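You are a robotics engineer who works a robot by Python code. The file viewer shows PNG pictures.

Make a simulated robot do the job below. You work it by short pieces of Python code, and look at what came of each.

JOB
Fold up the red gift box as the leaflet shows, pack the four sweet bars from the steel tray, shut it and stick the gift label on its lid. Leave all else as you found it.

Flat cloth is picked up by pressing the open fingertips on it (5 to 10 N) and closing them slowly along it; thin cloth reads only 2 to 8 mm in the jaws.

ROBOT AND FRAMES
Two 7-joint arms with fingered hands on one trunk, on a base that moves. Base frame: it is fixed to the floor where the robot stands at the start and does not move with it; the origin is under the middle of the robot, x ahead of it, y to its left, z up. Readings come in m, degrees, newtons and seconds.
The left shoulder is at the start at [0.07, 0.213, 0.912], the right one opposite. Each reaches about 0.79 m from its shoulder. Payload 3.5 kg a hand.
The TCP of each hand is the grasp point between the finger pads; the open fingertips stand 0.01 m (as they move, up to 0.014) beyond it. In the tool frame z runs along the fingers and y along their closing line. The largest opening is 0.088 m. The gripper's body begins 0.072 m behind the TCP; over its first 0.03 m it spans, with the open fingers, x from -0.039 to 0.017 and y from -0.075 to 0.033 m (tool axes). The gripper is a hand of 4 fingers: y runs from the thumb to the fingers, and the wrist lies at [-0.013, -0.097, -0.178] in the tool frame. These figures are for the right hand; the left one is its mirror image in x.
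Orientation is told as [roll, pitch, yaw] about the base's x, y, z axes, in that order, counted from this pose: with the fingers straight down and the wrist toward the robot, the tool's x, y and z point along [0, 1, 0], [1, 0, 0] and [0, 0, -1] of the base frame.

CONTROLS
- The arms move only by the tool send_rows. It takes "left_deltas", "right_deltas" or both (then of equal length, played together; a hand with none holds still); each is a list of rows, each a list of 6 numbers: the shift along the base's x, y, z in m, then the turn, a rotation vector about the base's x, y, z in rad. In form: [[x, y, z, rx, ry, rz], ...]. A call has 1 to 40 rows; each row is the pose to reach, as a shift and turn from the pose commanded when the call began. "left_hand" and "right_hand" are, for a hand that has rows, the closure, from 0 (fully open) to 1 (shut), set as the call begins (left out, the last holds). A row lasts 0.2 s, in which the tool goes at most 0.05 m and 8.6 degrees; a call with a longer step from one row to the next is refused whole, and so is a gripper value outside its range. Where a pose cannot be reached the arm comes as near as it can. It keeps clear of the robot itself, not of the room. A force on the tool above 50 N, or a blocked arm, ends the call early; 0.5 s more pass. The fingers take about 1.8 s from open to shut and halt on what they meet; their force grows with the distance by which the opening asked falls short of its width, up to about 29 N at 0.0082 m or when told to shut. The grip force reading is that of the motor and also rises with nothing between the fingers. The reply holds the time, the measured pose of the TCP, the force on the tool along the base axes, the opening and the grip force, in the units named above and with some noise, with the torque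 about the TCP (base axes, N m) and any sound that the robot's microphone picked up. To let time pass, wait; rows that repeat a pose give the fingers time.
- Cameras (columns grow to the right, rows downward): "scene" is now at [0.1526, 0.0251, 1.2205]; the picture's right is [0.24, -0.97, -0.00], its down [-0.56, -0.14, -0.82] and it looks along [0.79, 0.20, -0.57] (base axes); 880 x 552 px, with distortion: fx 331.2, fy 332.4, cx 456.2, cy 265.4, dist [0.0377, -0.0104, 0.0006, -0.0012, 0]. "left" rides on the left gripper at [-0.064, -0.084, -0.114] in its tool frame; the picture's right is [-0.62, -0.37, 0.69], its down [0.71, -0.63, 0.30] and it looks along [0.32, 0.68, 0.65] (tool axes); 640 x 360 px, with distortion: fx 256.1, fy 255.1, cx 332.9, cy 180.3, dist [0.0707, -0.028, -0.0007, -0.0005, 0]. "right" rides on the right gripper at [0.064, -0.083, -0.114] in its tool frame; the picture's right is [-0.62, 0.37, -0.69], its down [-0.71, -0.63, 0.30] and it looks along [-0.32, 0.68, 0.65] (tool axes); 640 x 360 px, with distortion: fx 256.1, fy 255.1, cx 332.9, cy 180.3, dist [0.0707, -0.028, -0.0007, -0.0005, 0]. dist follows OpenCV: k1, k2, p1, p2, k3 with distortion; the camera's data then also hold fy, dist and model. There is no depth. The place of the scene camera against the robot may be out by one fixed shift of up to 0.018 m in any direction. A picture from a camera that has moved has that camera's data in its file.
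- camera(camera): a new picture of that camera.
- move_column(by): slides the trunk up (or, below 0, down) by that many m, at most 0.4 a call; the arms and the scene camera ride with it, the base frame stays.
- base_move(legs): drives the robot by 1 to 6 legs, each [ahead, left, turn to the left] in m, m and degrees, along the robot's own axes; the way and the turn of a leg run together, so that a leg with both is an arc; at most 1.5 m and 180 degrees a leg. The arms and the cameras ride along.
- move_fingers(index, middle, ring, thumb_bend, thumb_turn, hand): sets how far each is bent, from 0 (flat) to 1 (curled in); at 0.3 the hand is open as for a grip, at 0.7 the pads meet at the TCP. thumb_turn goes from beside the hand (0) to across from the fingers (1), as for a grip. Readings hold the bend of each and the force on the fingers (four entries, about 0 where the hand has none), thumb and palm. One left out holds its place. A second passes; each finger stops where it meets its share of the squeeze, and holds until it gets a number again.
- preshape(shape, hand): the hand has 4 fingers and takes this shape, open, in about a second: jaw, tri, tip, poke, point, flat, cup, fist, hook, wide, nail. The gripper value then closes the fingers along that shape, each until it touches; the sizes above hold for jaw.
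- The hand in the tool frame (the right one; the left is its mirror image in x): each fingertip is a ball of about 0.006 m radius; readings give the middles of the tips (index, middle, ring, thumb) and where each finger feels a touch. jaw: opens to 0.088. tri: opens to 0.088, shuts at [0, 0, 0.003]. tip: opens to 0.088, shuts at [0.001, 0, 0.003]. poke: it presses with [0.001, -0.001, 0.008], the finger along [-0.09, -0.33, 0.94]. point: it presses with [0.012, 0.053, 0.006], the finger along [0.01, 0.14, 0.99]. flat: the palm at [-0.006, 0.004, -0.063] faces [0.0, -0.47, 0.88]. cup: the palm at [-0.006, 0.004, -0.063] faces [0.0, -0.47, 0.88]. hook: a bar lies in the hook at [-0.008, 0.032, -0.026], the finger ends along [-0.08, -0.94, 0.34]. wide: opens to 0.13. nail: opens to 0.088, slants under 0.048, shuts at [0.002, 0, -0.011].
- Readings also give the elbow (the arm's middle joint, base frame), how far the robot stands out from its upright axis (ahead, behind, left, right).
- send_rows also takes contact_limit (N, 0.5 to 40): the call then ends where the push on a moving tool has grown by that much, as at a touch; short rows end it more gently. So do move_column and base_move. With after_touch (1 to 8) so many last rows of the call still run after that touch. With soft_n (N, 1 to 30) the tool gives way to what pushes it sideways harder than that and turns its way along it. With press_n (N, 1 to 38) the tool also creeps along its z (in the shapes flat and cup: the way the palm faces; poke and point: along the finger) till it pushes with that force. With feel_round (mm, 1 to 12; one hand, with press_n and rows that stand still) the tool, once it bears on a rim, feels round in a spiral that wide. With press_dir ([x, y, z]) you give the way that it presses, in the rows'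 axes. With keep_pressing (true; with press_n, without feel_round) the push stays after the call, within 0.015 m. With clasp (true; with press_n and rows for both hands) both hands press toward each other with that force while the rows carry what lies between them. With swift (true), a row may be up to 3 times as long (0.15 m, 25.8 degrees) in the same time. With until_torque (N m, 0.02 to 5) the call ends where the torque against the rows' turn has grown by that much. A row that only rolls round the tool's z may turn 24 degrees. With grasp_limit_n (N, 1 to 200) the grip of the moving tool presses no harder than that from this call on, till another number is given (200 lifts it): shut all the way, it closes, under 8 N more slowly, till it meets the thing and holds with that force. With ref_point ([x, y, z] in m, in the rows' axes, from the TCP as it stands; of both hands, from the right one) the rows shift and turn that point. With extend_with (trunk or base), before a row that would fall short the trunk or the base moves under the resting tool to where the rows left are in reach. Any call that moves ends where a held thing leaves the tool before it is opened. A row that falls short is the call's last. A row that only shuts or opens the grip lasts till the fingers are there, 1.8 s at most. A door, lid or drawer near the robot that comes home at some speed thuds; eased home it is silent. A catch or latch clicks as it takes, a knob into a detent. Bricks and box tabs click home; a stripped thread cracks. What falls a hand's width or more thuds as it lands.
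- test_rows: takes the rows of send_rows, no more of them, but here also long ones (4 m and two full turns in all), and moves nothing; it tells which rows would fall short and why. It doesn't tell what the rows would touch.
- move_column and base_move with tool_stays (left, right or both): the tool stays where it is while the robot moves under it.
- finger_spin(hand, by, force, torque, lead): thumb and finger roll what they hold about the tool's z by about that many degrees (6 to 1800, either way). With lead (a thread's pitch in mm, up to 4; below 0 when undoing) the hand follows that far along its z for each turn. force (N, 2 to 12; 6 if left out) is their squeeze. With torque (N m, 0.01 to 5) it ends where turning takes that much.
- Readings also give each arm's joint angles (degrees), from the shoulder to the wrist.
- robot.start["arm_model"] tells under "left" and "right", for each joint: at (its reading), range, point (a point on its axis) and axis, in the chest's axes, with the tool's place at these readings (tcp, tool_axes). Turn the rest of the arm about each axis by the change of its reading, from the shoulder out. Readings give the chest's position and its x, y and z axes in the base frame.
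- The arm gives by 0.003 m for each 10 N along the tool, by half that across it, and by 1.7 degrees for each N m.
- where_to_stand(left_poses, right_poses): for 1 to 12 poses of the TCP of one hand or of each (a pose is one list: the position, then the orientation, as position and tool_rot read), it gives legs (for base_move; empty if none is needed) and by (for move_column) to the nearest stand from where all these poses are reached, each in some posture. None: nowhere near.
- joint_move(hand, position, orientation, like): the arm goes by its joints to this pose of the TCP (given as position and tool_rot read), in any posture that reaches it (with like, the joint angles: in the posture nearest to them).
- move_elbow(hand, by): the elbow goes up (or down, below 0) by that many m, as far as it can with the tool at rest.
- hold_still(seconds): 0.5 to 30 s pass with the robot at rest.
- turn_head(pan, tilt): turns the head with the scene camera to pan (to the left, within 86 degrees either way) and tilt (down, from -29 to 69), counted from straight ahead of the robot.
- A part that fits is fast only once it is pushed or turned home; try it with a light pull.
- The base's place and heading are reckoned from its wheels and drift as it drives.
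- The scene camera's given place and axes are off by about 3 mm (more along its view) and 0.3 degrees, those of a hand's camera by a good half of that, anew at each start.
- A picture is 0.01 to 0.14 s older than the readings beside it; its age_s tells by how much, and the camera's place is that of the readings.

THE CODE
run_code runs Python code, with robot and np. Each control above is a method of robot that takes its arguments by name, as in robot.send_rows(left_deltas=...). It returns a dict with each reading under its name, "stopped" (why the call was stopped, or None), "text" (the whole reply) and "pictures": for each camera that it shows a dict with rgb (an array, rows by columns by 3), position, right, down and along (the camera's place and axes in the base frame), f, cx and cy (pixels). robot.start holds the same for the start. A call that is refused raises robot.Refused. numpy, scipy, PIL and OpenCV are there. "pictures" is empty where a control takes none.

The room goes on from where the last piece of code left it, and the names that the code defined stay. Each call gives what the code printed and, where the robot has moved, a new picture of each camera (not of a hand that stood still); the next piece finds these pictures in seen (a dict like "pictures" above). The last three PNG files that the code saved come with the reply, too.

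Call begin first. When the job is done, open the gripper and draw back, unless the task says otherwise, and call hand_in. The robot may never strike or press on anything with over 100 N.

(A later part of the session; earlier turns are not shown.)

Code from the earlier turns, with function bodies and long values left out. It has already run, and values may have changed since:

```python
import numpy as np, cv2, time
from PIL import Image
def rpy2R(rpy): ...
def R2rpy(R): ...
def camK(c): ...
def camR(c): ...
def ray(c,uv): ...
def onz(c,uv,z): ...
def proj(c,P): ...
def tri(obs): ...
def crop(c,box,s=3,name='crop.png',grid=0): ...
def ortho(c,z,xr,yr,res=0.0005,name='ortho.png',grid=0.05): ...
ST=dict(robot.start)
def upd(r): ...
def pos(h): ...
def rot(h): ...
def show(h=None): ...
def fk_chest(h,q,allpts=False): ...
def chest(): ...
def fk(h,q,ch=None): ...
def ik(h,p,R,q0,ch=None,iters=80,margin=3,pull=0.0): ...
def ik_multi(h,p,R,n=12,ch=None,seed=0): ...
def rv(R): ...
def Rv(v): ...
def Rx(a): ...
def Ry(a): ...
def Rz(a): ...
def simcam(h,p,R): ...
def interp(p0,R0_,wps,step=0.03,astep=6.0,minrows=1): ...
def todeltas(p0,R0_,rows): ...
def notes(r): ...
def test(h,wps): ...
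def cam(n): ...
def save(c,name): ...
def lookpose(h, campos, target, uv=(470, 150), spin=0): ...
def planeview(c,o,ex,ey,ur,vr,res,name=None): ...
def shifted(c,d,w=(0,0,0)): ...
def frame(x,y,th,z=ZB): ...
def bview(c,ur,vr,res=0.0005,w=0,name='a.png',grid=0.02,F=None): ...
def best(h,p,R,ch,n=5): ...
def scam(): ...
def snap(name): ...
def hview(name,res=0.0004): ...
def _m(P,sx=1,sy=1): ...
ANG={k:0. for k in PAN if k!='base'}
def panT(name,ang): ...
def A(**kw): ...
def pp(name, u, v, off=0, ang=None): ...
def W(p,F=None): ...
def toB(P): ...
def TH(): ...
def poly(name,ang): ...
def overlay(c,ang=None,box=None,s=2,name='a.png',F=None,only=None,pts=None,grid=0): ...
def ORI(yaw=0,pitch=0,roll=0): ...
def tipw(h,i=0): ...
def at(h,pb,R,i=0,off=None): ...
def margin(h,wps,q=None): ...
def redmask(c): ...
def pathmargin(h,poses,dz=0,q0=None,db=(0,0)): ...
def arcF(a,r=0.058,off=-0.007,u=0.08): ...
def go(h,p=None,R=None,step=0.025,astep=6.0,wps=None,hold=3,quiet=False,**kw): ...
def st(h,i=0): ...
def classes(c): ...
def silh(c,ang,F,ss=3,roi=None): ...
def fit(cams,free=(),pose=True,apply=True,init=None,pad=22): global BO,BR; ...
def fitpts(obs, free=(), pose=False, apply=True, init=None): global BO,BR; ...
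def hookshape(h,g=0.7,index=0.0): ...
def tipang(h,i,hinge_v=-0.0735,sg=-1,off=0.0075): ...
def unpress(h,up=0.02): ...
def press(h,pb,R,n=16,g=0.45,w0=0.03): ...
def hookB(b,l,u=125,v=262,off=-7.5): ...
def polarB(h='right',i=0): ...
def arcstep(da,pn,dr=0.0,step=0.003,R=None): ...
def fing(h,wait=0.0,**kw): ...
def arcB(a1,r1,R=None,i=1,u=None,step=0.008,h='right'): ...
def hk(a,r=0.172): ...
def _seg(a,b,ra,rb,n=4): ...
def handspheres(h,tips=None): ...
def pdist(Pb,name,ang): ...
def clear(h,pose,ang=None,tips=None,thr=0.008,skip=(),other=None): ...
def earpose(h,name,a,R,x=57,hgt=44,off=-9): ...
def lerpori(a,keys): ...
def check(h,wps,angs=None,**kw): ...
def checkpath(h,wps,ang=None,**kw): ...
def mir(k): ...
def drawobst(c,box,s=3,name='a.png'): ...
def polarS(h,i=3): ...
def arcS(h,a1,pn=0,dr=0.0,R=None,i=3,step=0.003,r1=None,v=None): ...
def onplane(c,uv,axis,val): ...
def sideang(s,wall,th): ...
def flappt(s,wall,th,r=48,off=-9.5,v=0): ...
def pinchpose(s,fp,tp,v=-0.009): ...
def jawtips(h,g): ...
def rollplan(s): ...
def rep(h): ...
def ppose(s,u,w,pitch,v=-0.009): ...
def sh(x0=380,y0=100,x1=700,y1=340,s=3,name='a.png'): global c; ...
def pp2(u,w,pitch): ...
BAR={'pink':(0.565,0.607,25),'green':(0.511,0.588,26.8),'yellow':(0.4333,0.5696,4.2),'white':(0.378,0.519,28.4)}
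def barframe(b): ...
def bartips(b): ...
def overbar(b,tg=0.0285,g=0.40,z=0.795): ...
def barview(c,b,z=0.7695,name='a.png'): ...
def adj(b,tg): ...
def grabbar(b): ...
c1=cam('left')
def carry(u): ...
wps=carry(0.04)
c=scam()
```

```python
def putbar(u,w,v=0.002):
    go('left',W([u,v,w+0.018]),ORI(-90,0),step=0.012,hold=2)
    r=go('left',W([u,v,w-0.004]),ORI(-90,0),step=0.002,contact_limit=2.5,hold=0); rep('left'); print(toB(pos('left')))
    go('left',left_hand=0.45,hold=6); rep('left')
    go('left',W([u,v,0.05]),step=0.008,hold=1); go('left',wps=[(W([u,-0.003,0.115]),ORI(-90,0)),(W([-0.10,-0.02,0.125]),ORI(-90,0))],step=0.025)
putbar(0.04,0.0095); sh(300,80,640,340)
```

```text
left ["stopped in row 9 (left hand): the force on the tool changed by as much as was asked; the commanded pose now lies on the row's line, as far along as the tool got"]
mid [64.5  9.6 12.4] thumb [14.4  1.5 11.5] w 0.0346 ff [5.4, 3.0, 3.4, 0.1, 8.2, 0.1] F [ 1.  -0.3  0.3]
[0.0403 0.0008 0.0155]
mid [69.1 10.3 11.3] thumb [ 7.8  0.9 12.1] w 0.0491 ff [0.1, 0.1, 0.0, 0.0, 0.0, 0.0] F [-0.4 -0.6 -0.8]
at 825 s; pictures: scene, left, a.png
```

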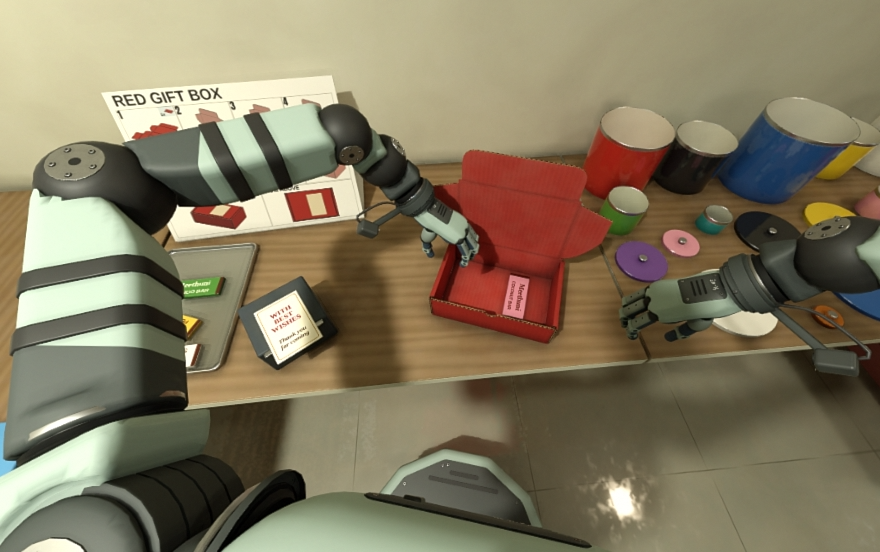

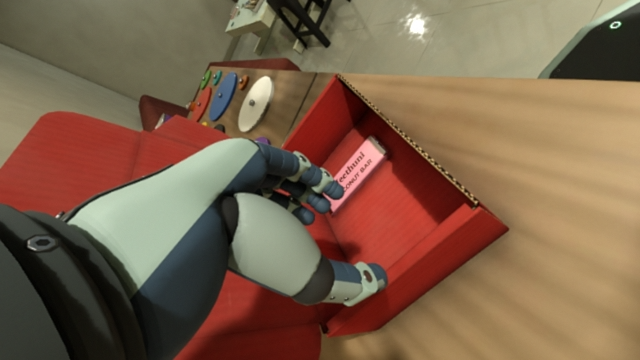

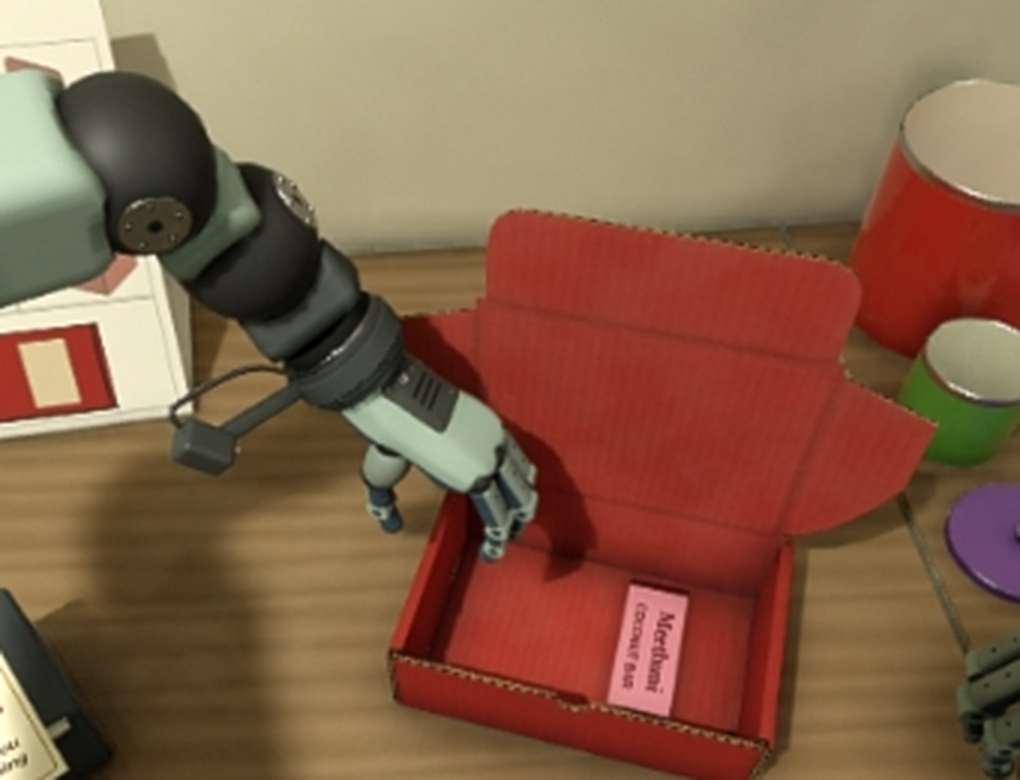

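```python
def totray(b,tg=0.031,g=0.40):
    o,e1,e2=barframe(b)
    go('left',wps=[(W([-0.17,-0.03,0.135]),ORI(-90,0)),(np.array([0.59,0.36,0.905]),rpy2R([0,0,-25])),(np.array([o[0],o[1],0.89]),rpy2R([0,0,BAR[b][2]]))],step=0.025,astep=6,left_hand=g)
    overbar(b,tg,g); c1=cam('left'); barview(c1,b); print(ST['left_joint angles'])
totray('green')
```

```text
tips(across,along,up) mm [[35.3, -6.8, 29.0], [35.5, 7.5, 30.3], [37.1, 22.3, 32.5], [-30.1, -1.7, 29.2]] w 0.0531 ff [0.1, 0.1, 0.0, 0.1, 0.0, 0.0] F [-0.2, -0.7, 0.5]
[119.3, 100.2, 56.9, 85.3, 48.2, 5.3, -91.1]
at 835 s; pictures: scene, left, a.png
```

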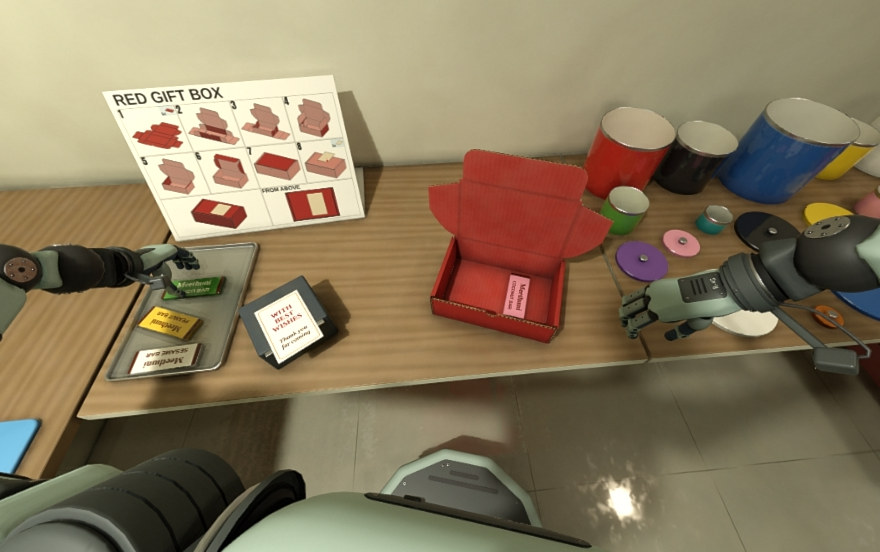

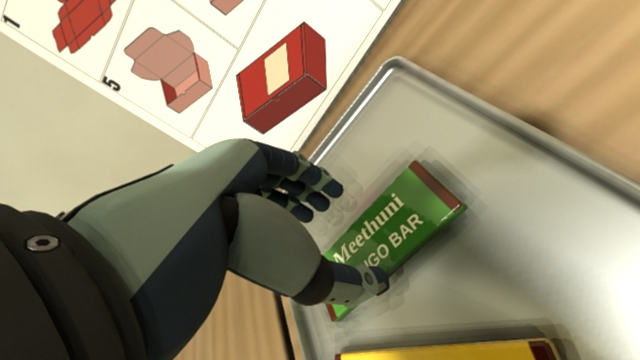

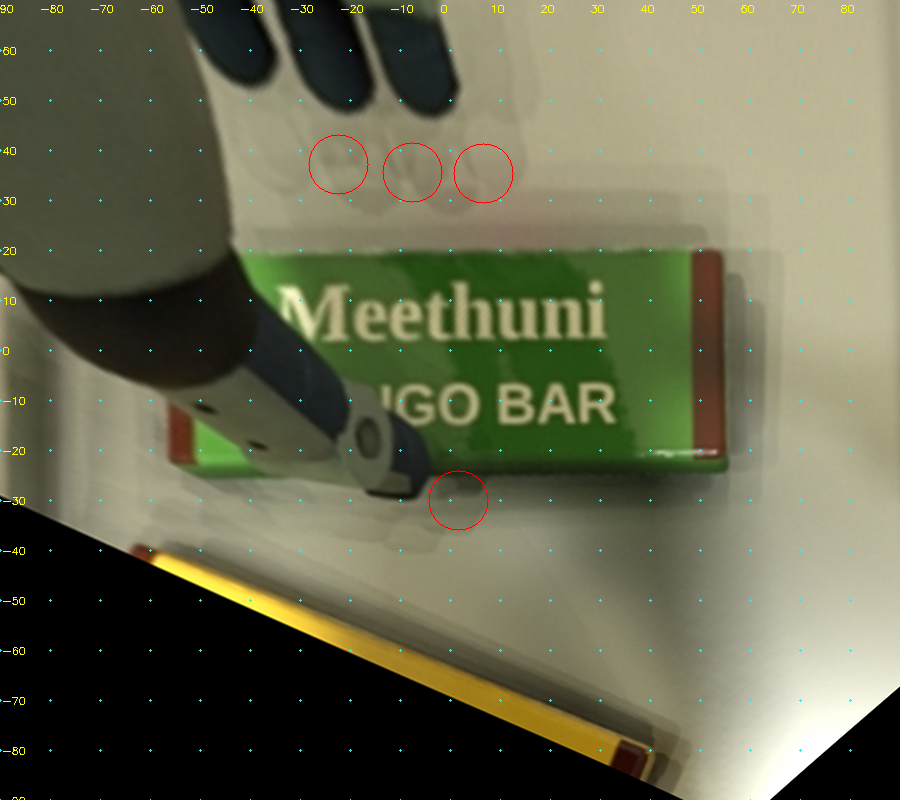

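```python
adj('green',0.0335); grabbar('green')
go('left',pos('left')+[0,0,0.02],step=0.004); go('left',pos('left')+[0,0,0.04],step=0.008); bartips('green')
```

```text
tips(across,along,up) mm [[30.1, -6.3, 29.3], [30.3, 8.0, 30.6], [31.8, 22.7, 32.8], [-35.2, -1.4, 29.3]] w 0.0531 ff [0.0, 0.0, 0.0, 0.1, 0.0, 0.0] F [0.1, -0.2, -0.1]
left ["stopped in row 7 (left hand): the force on the tool changed by as much as was asked; the commanded pose now lies on the row's line, as far along as the tool got"]
tips(across,along,up) mm [[33.0, -6.5, 7.9], [33.2, 7.8, 9.2], [34.8, 22.6, 11.4], [-32.4, -1.4, 7.9]] w 0.0536 ff [0.0, 0.7, 0.0, 0.0, 0.0, 0.0] F [-0.6, -0.1, 0.3]
[0.5127 0.5878 0.7732]
tips(across,along,up) mm [[23.7, -5.9, 9.5], [23.4, 9.6, 10.6], [23.0, 22.6, 14.5], [-26.1, -0.9, 11.3]] w 0.0363 ff [5.7, 2.5, 1.8, 0.1, 8.9, 0.0] F [0.8, -0.1, 0.5]
tips(across,along,up) mm [[23.1, -6.4, 66.9], [22.9, 7.9, 67.1], [23.1, 22.5, 71.5], [-26.3, 2.0, 67.6]] w 0.0351 ff [4.7, 2.1, 1.8, 0.1, 8.7, 0.0] F [-1.0, 0.7, -0.9]
at 846 s; pictures: scene, left
```

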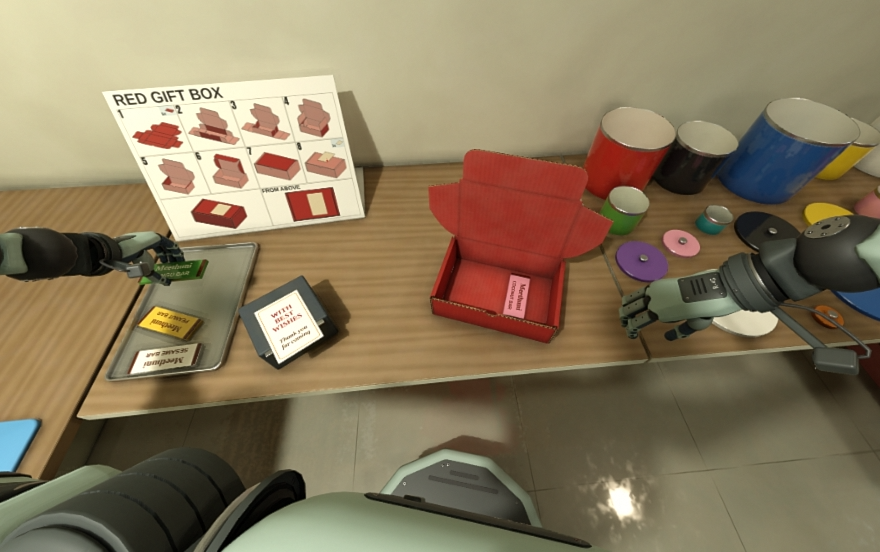

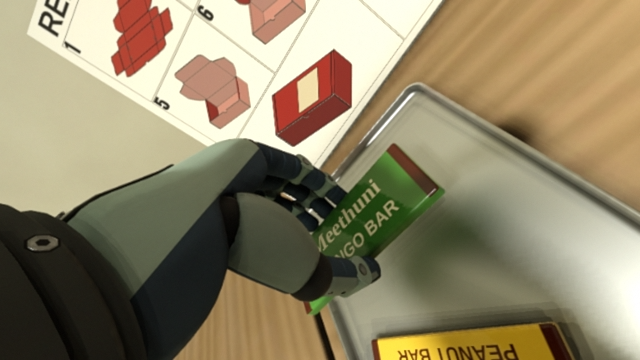

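```python
wps=carry(-0.036); print(checkpath('left',wps+[(W([-0.036,0.002,0.012]),ORI(-90,0))],tips=jawtips('left',0.45)))
go('left',wps=wps,step=0.02,astep=5); rep('left')
putbar(-0.036,0.0105); sh(300,80,640,340)
```

```text
({'middletip-base': 3.0, 'thumbtip-base': 3.5, 'ringtip-base': 6.0, 'indextip-base': 3.0, 'middletip-table': 6.0, 'thumbtip-table': 6.5, 'indextip-table': 6.0}, [19, 12, 12, 12, 12, 13, 15, 17, 19, 23, 26, 29, 31, 32, 33, 35, 37, 39, 40, 42, 45, 46])
left ['heard: thud', 'stopped in row 24 (left hand): the held thing left the tool; the commanded pose is now the measured one']
mid [-270.3  -47.5  137.9] thumb [-293.5  -74.2  139.5] w 0.0239 ff [0.0, 0.0, 0.1, 0.0, 0.1, 0.0] F [-0.9 -0.   0. ]
left ['stops so far: 1, the hardest at 51 N', 'stopped in row 23 (left hand): the force on the tool passed its limit at 51 N (the readings are from after the stop); the commanded pose is now the measured one']
left ['stops so far: 1, the hardest at 51 N', "stopped in row 14 (left hand): the force on the tool changed by as much as was asked; the commanded pose now lies on the row's line, as far along as the tool got"]
mid [-36.7  11.9  42.3] thumb [-69.4   1.6  40.5] w 0.0224 ff [0.1, 0.8, 0.0, 0.0, 0.1, 0.0] F [-1.4 -0.5  0.3]
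[-0.0524  0.0022  0.0444]
left ['stops so far: 1, the hardest at 51 N']
mid [-21.6  11.1  40.5] thumb [-83.6   0.4  38.9] w 0.0489 ff [0.0, 0.0, 0.0, 0.0, 0.0, 0.0] F [-0.  -0.2  0.2]
left ['stops so far: 1, the hardest at 51 N']
left ['stops so far: 1, the hardest at 51 N']
at 865 s; hardest force stop 51 N; pictures: scene, left, a.png
```

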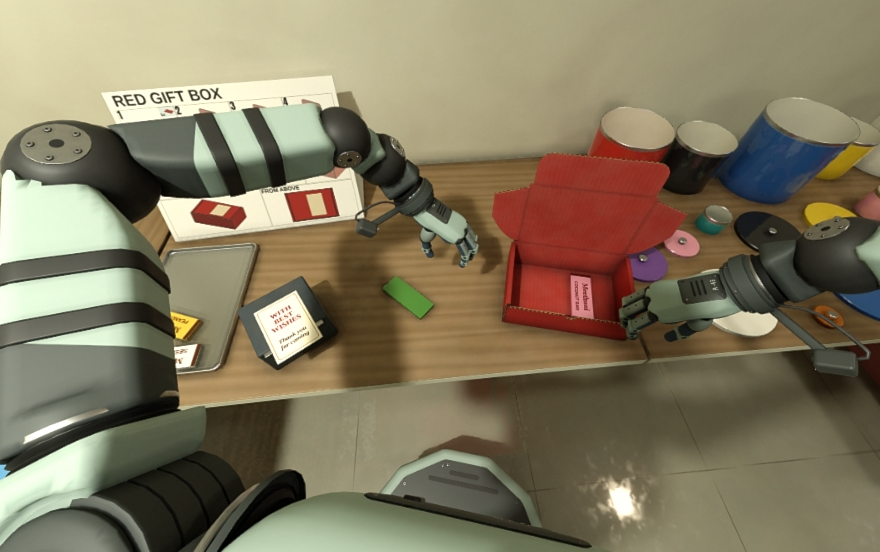

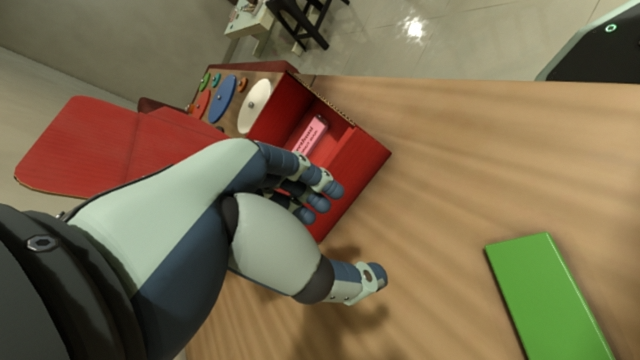

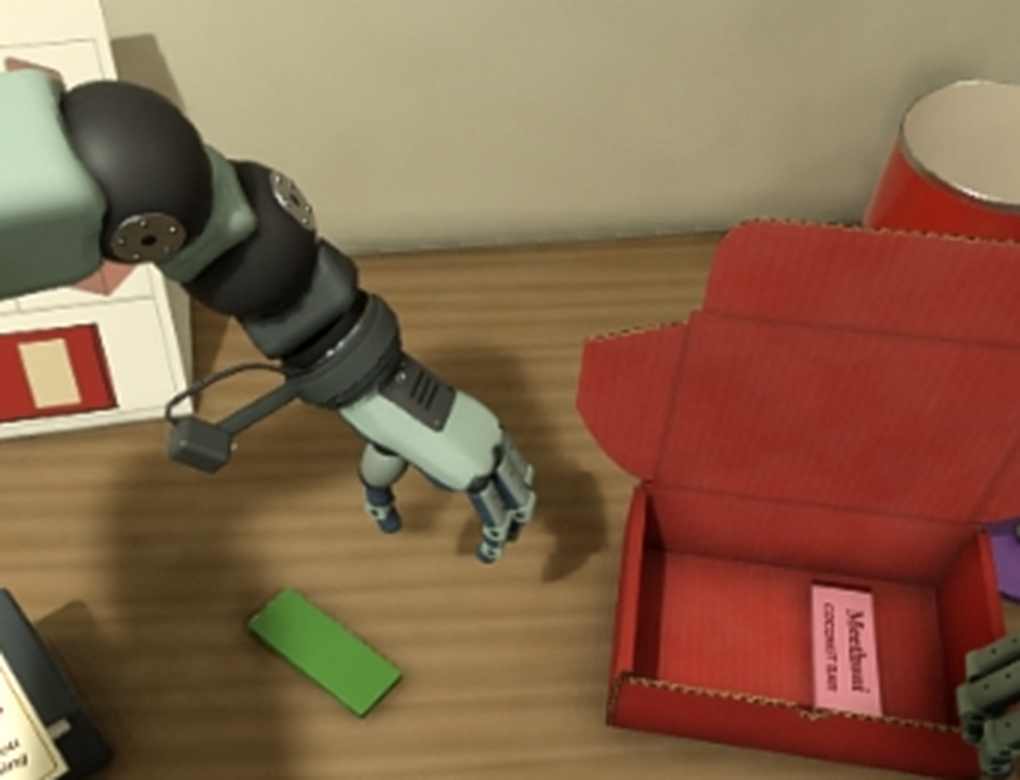

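```python
_go=go
class Halt(Exception): pass
def go(h,*a,**kw):
    r=_go(h,*a,quiet=True,**kw)
    n=[l for l in notes(r) if not l.startswith('stops so far')]
    if n: print(h,n)
    if r['stopped'] and not (('contact_limit' in kw) and 'changed by as much' in r['text']): raise Halt(r['stopped'])
    if any('out of reach' in l for l in n): raise Halt('reach')
    return r
c=scam()
for uv in ((503,321),(633,338)): print(onz(c,uv,0.761))
a=onz(c,(503,321),0.761); BO,BR=frame(0.752,-0.135,13)
fit([c],free=('lid',)); fit([c],free=('lid','WL','WR','T')); print(BO,TH())
overlay(c,ANG,(460,130,720,360),4,'a.png')
```

```text
[ 0.6683 -0.0343  0.761 ]
[ 0.7228 -0.2756  0.761 ]
fit: shift(box mm) [0.2 8.7] turn -2.47 {'lid': np.float64(-13.9)} cost 323.5
fit: shift(box mm) [-0.8  0.7] turn -0.13 {'lid': np.float64(-10.3), 'WL': np.float64(8.5), 'WR': np.float64(-1.4), 'T': np.float64(-15.3)} cost 290.8
[ 0.7611 -0.1323  0.763 ] 10.40472495067483
at 865 s; pictures: a.png
```

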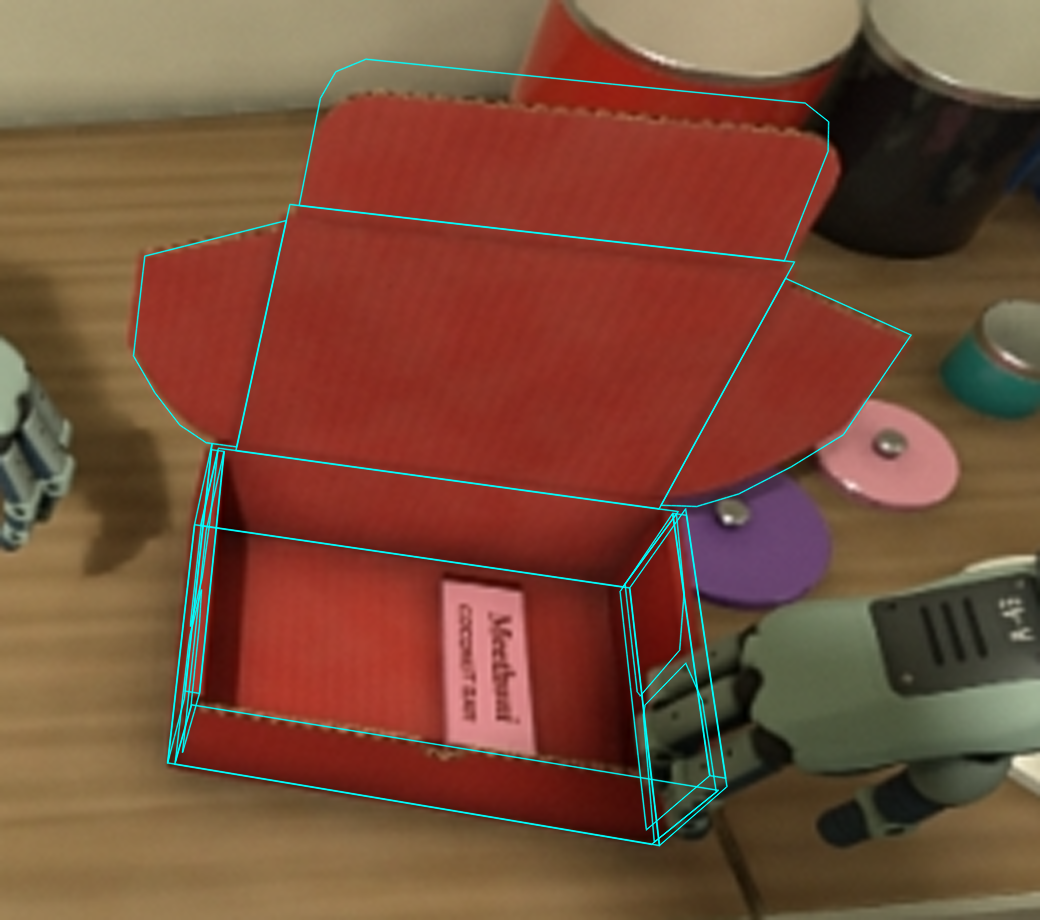

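```python
ANG.update(WL=0,WR=0,T=0); fit([c],free=('lid',)); print(BO,TH())
upd(robot.preshape(shape='tri',hand='left'))
go('left',left_hand=0.45,hold=6)
print([np.round((tipw('left',i)-pos('left'))@rot('left')*1000,1) for i in range(4)])
c1=cam('left'); c=scam()
ims=[]
for c_ in (c1,c):
    ortho(c_,0.770,(0.55,0.78),(0.06,0.30),0.0004,'t.png',0.02); ims.append(np.array(Image.open('t.png')))
Image.fromarray(np.hstack(ims)).save('a.png')
```

```text
fit: shift(box mm) [ 0.8 -0.7] turn 0.33 {'lid': np.float64(-13.7)} cost 332.6
[ 0.7605 -0.1332  0.763 ] 10.736045457221897
[array([-7.2, 31. ,  3. ]), array([ 7.1, 30.4,  2.8]), array([ 21.5,  -6. , -45.5]), array([ -0.4, -32. ,   2.2])]
at 869 s; pictures: scene, t.png, a.png
```

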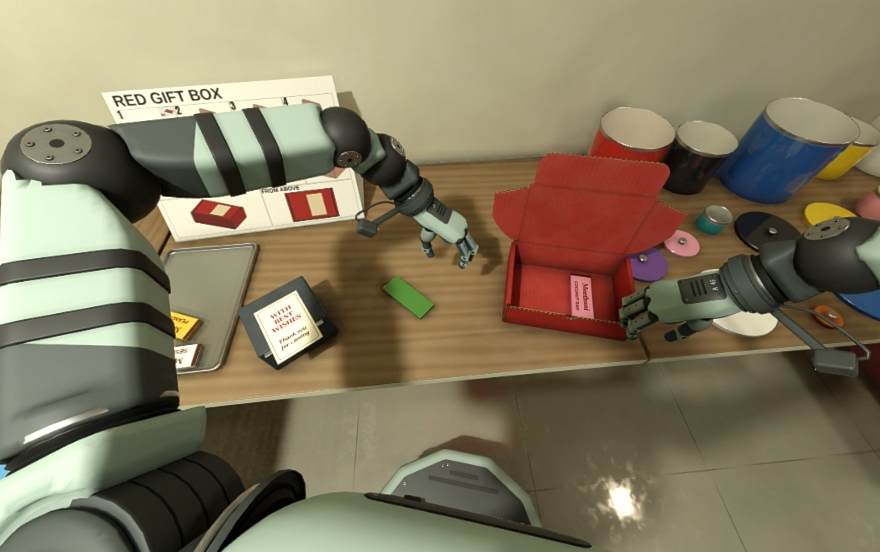

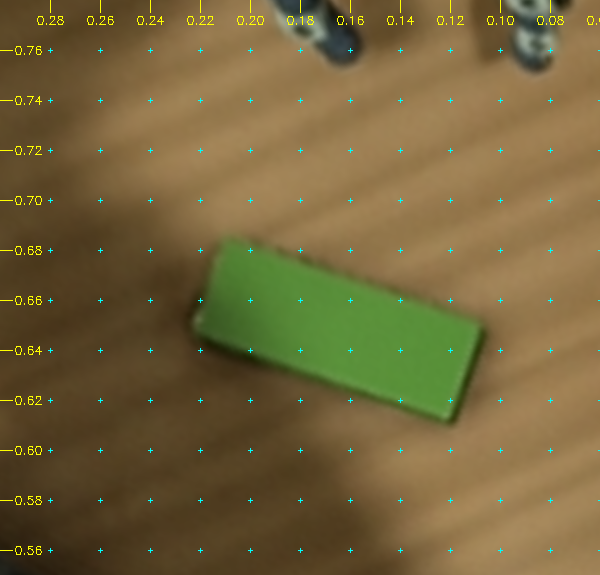

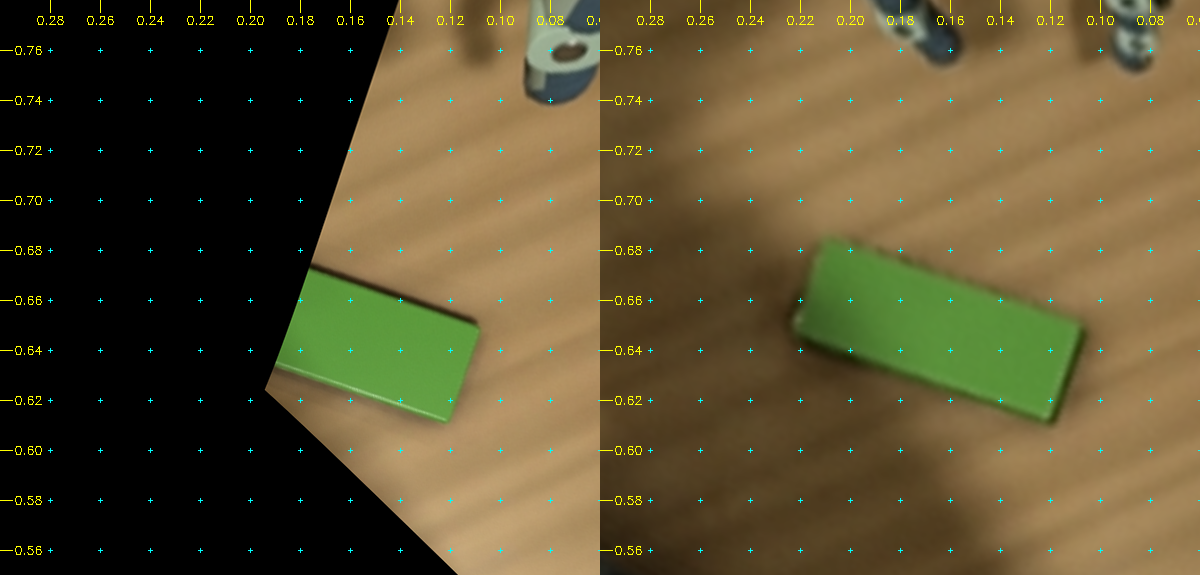

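```python
BAR['green']=(0.649,0.166,-19.3)
def overbar(b,tg=0.032,g=0.42,z=0.795):
    o,e1,e2=barframe(b); R=rpy2R([0,0,BAR[b][2]])
    go('left',wps=[(np.array([o[0],o[1],0.86]),R)],left_hand=g)
    p=o.copy(); p[2]=z; go('left',p,R,step=0.012,hold=4)
    d=-tg-(tipw('left',3)-o)@e1
    if abs(d)>0.0015: go('left',pos('left')+e1*d,R)
    bartips(b)
def grabbar(b):
    p=pos('left').copy(); p[2]=0.779; go('left',p,step=0.008,hold=2)
    p[2]=0.766; r=go('left',p,step=0.0015,contact_limit=3.0,hold=0); bartips(b); print(pos('left'))
    go('left',left_hand=0.52,grasp_limit_n=9,hold=4); bartips(b)
    go('left',hold=6,press_n=4); bartips(b)
    go('left',left_hand=0.75,grasp_limit_n=9,press_n=4,hold=7); bartips(b)
overbar('green'); c1=cam('left'); barview(c1,'green'); print(ST['left_joint angles'])
```

```text
tips(across,along,up) mm [[31.8, -6.2, 31.1], [31.1, 7.9, 30.3], [-5.8, 21.5, 79.6], [-31.6, 0.6, 31.8]] w 0.0508 ff [0.0, 0.0, 0.1, 0.0, 0.1, 0.0] F [0.0, 0.4, 0.2]
[104.8, 55.8, 59.6, 124.1, 38.4, 23.6, -61.9]
at 874 s; pictures: scene, left, a.png
```

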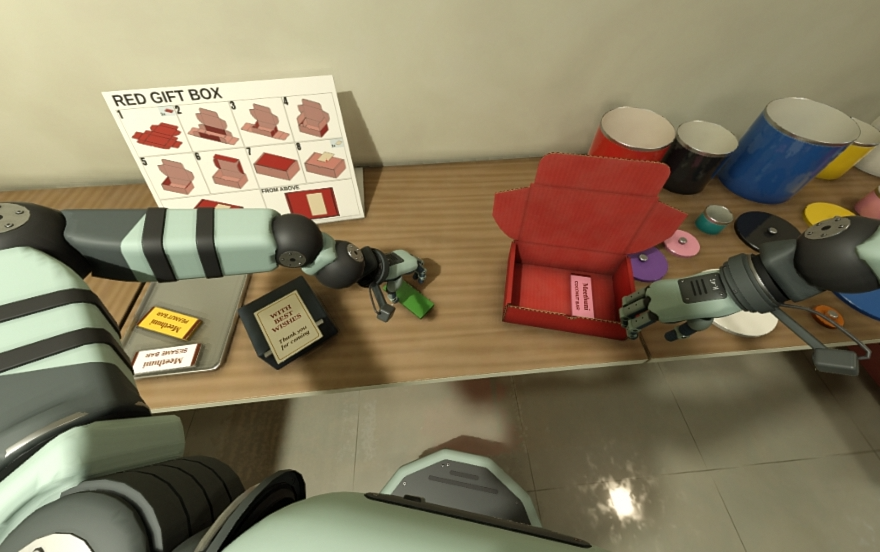

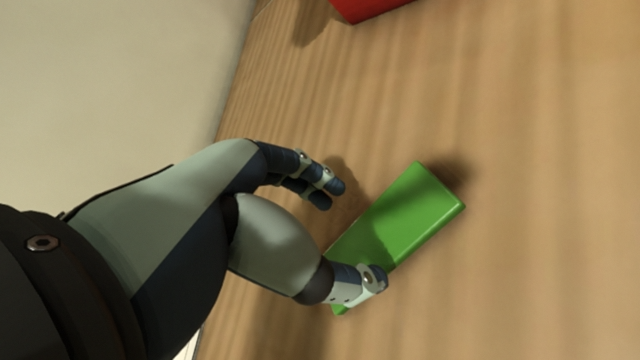

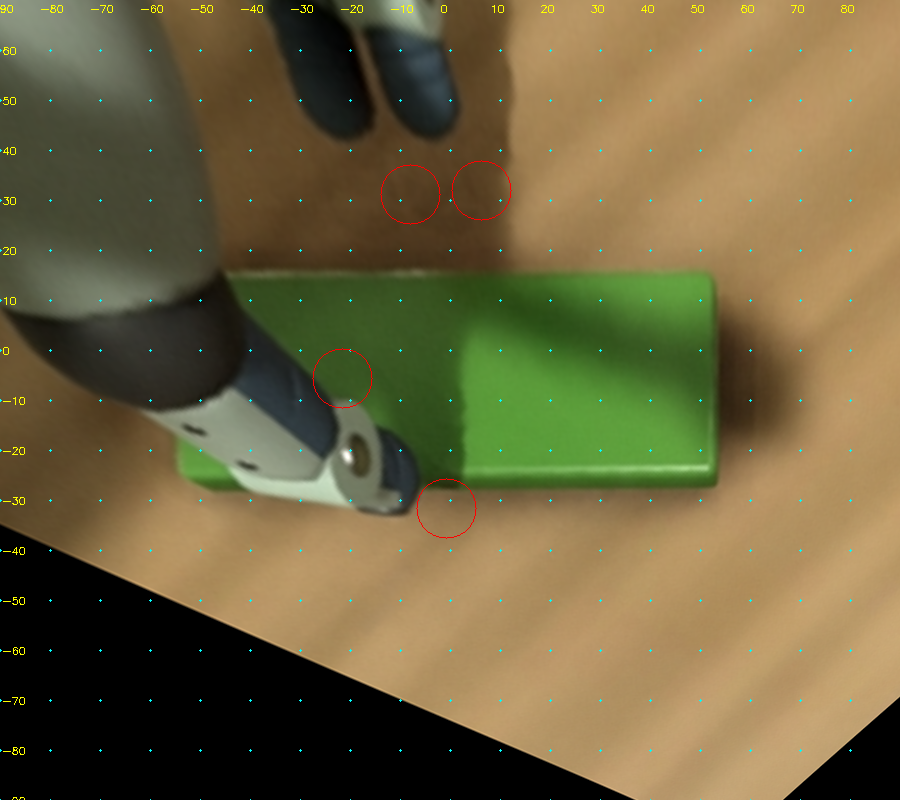

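```python
def shiftbar(b,d1,d2=0):
    o,e1,e2=barframe(b); o=o+e1*d1+e2*d2; BAR[b]=(o[0],o[1],BAR[b][2])
shiftbar('green',-0.0045); adj('green',0.0315); grabbar('green')
go('left',pos('left')+[0,0,0.02],step=0.004); bartips('green')
c1=cam('left'); Image.fromarray(c1['rgb'][100:360,250:520]).resize((1080,1040),Image.LANCZOS).save('a.png')
```

```text
tips(across,along,up) mm [[31.7, -6.8, 30.5], [31.0, 7.4, 29.7], [-5.9, 21.0, 79.0], [-31.7, 0.1, 31.2]] w 0.0508 ff [0.0, 0.0, 0.1, 0.0, 0.1, 0.0] F [-0.7, -1.4, -0.8]
left ["stopped in row 9 (left hand): the force on the tool changed by as much as was asked; the commanded pose now lies on the row's line, as far along as the tool got"]
tips(across,along,up) mm [[32.5, -6.3, 5.0], [33.1, 7.7, 4.6], [-5.1, 21.5, 53.5], [-30.9, 0.6, 5.7]] w 0.051 ff [0.1, 0.0, 0.1, 0.0, 0.1, 0.1] F [-0.8, 0.2, -1.1]
[0.6459 0.1675 0.7693]
tips(across,along,up) mm [[27.1, -5.8, 4.7], [27.8, 7.8, 5.1], [-4.8, 21.1, 55.3], [-26.4, 0.4, 6.4]] w 0.0411 ff [0.1, 1.7, 0.1, 0.0, 0.2, 0.0] F [-0.1, -0.9, 1.3]
tips(across,along,up) mm [[27.6, -5.9, 4.3], [28.0, 8.5, 4.7], [-4.4, 21.1, 54.4], [-25.9, 0.4, 5.9]] w 0.0415 ff [0.1, 3.6, 0.0, 0.1, 1.2, 0.0] F [0.0, 0.1, 3.8]
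tips(across,along,up) mm [[26.2, -5.9, 4.5], [25.5, 8.1, 4.8], [-2.3, 22.9, 63.6], [-23.6, 0.9, 6.2]] w 0.0373 ff [5.1, 5.1, 0.0, 0.0, 9.9, 0.0] F [-0.1, -0.3, 3.9]
tips(across,along,up) mm [[25.9, -5.3, 24.5], [25.3, 8.8, 24.8], [-2.4, 23.6, 83.6], [-23.8, 1.5, 26.2]] w 0.0371 ff [4.3, 4.0, 0.1, 0.0, 8.4, 0.0] F [-0.9, 0.2, -0.5]
at 886 s; pictures: scene, left, a.png
```

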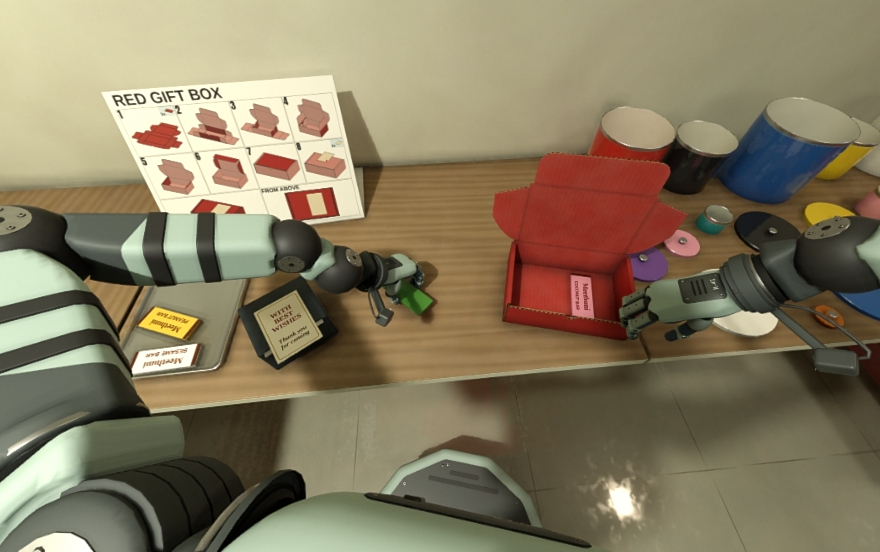

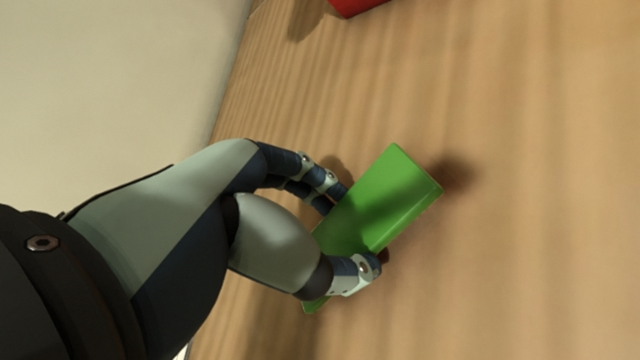

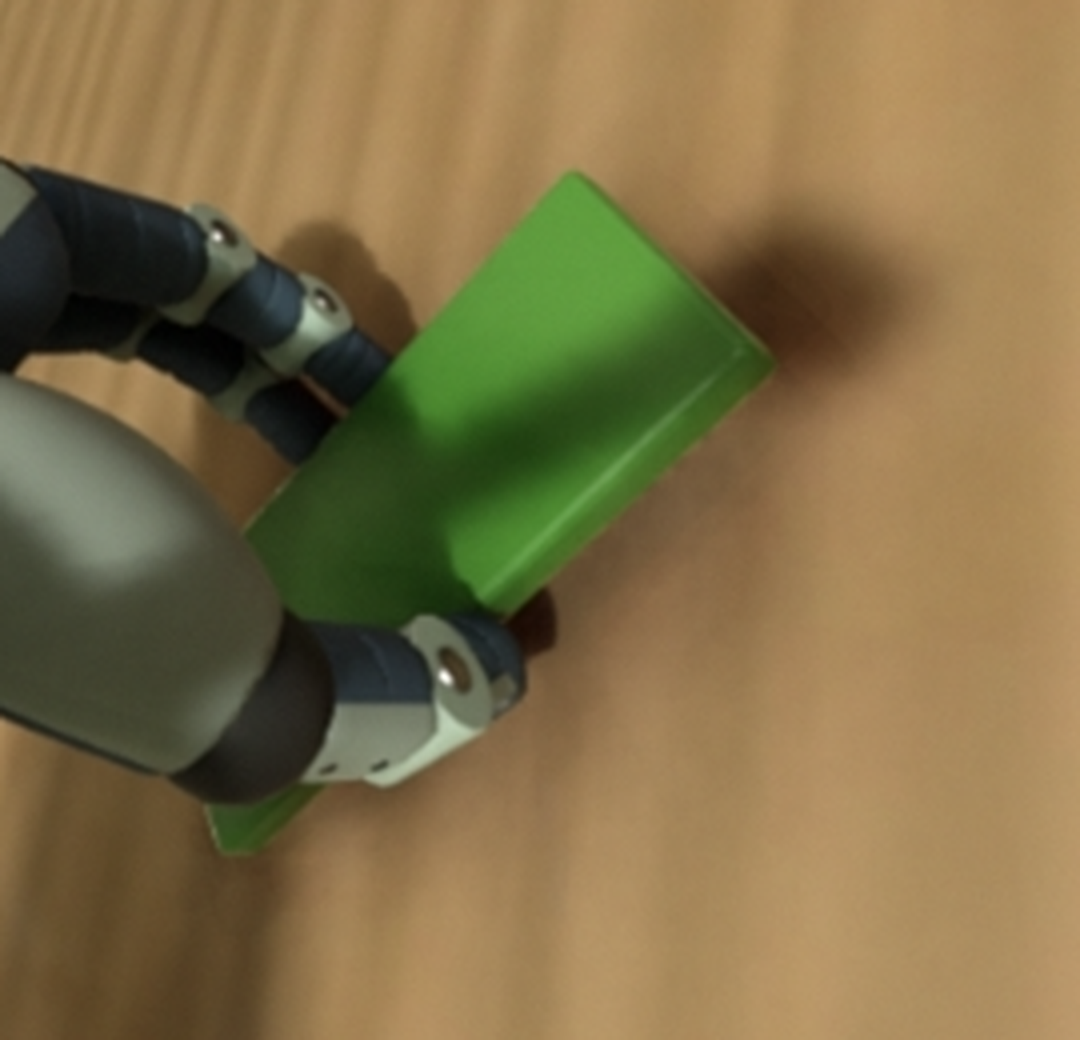

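```python
go('right',W([0.22,-0.10,0.17]))
bartips('green')
p=pos('left').copy(); p[2]=0.865
wps=[(p,rot('left')),(W([-0.19,-0.02,0.105]),ORI(-90,0)),(W([-0.036,0.0,0.10]),ORI(-90,0))]
print(checkpath('left',wps,tips=jawtips('left',0.55)))
go('left',wps=wps,step=0.014,astep=4); rep('left')
def putbar(u,w,v=0.002):
    q=toB(pos('left')); assert abs(q[0]-u)<0.01 and abs(q[1]-v)<0.015 and ST['left_gripper_width']>0.03
    go('left',W([u,v,w+0.014]),ORI(-90,0),step=0.010,hold=2)
    r=go('left',W([u,v,w-0.004]),ORI(-90,0),step=0.002,contact_limit=3.0,hold=0); rep('left'); print(toB(pos('left')))
    go('left',left_hand=0.45,hold=6); rep('left')
    go('left',W([u,v,0.05]),step=0.008,hold=1); go('left',wps=[(W([u,-0.003,0.115]),ORI(-90,0)),(W([-0.113,-0.009,0.125]),ORI(-90,0))],step=0.025)
sh(440,100,740,360)
```

```text
tips(across,along,up) mm [[26.2, -5.6, 23.7], [25.5, 8.5, 24.0], [-2.2, 23.2, 82.8], [-23.9, 1.4, 24.6]] w 0.0367 ff [4.1, 4.2, 0.0, 0.0, 8.3, 0.1] F [-0.8, 0.1, 0.3]
({}, [18, 16, 20, 24, 28, 33, 38, 44, 48, 47, 40, 33, 26])
left ['stopped in row 14 (left hand): the held thing left the tool; the commanded pose is now the measured one']
Traceback (most recent call last):
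  File "code122", line 6, in <module>
    go('left',wps=wps,step=0.014,astep=4); rep('left')
    ~~^^^^^^^^^^^^^^^^^^^^^^^^^^^^^^^^^^^
  File "code118", line 7, in go
    if r['stopped'] and not (('contact_limit' in kw) and 'changed by as much' in r['text']): raise Halt(r['stopped'])
                                                                                             ^^^^^^^^^^^^^^^^^^^^^^^^
Halt: stopped in row 14 (left hand): the held thing left the tool; the commanded pose is now the measured one
at 892 s; pictures: scene, right, left
```

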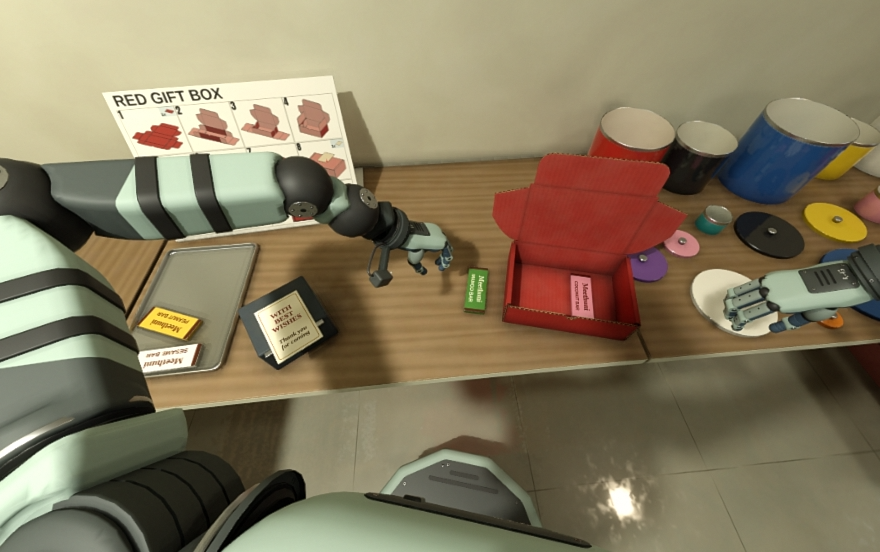

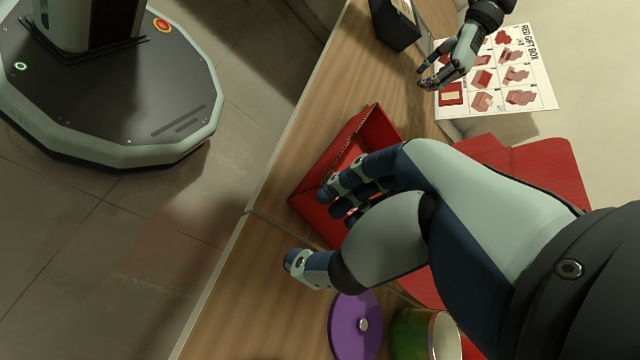

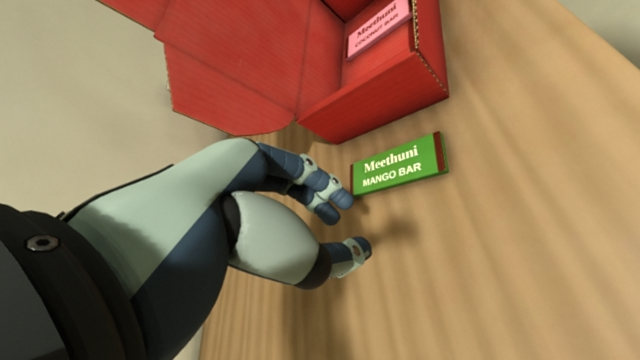

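```python
upd(robot.preshape(shape='nail',hand='left'))
def tt(h='left'): return [np.round((tipw(h,i)-pos(h))@rot(h)*1000,1).tolist() for i in range(4)]
for g in (0.40,0.45,0.5,0.55):
    go('left',left_hand=g,hold=5); print(g,ST['left_gripper_width'],tt())
c1=cam('left'); c=scam()
ims=[]
for c_ in (c1,c):
    ortho(c_,0.769,(0.62,0.82),(-0.06,0.14),0.0004,'t.png',0.02); ims.append(np.array(Image.open('t.png')))
Image.fromarray(np.hstack(ims)).save('a.png')
```

```text
0.4 0.0519 [[-0.6, 32.2, -7.9], [6.7, -3.2, -40.5], [20.7, -5.6, -45.9], [0.3, -32.9, -9.4]]
0.45 0.0485 [[-0.1, 30.2, -10.5], [6.7, -3.2, -40.5], [20.7, -5.6, -45.9], [0.2, -30.9, -10.9]]
0.5 0.045 [[-0.6, 28.4, -11.0], [6.3, -2.6, -39.0], [20.7, -5.6, -45.9], [-0.2, -28.5, -11.0]]
0.55 0.04 [[-1.0, 26.9, -9.9], [6.3, -2.6, -39.0], [20.7, -5.6, -45.9], [-0.4, -25.7, -10.9]]
at 900 s; pictures: scene, left, t.png, a.png
```

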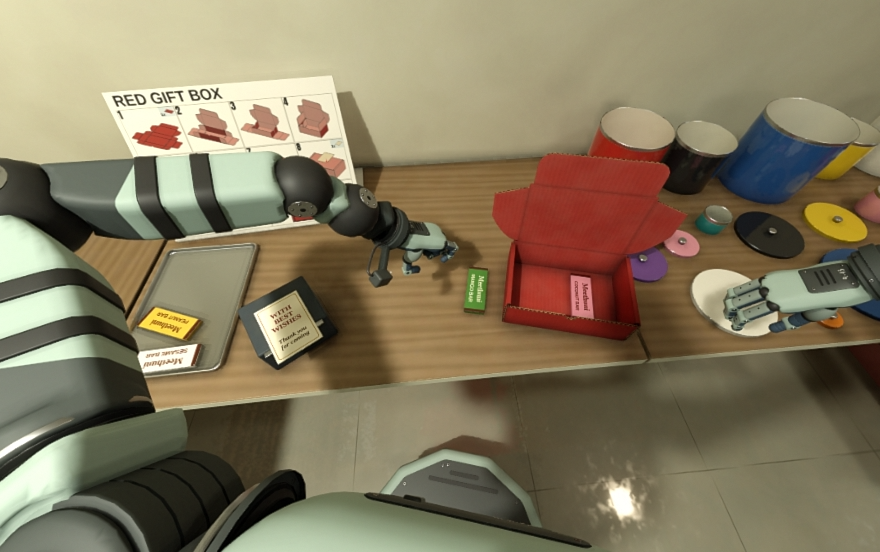

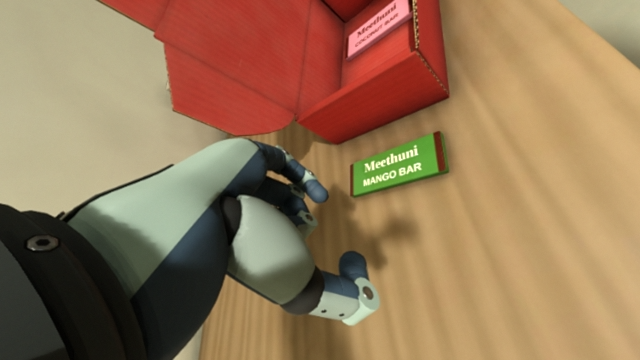

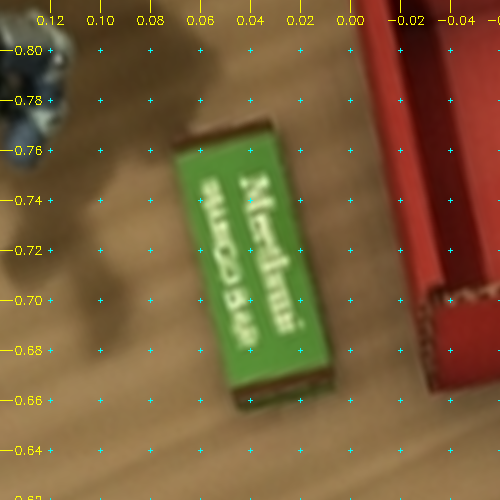

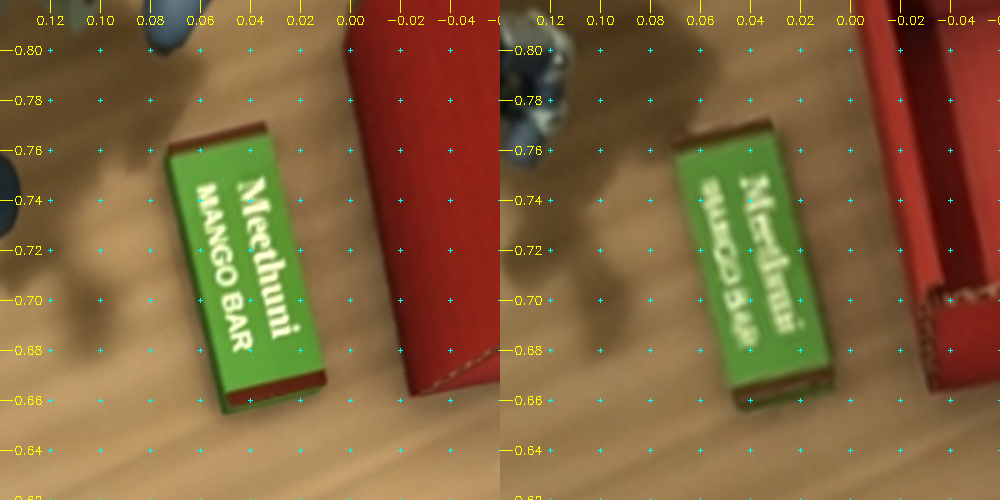

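```python
BAR['green']=(0.714,0.041,-77.1)
def overbar(b,g=0.44,z=0.778):
    o,e1,e2=barframe(b); R=rpy2R([0,0,BAR[b][2]])
    go('left',wps=[(np.array([o[0],o[1],0.86]),R)],left_hand=g)
    p=o.copy(); p[2]=z; go('left',p,R,step=0.012,hold=4); bartips(b)
    c1=cam('left'); barview(c1,b,0.769); print(ST['left_joint angles'])
overbar('green')
```

```text
tips(across,along,up) mm [[32.5, -2.0, 25.3], [-0.9, 5.5, 55.4], [-3.9, 19.9, 62.4], [-29.4, 0.0, 26.2]] w 0.0497 ff [0.1, 0.0, 0.1, 0.0, 0.1, 0.1] F [0.7, -0.5, 0.4]
[99.0, 26.1, 59.3, 88.8, 27.2, -21.8, -105.5]
at 905 s; pictures: scene, left, a.png
```

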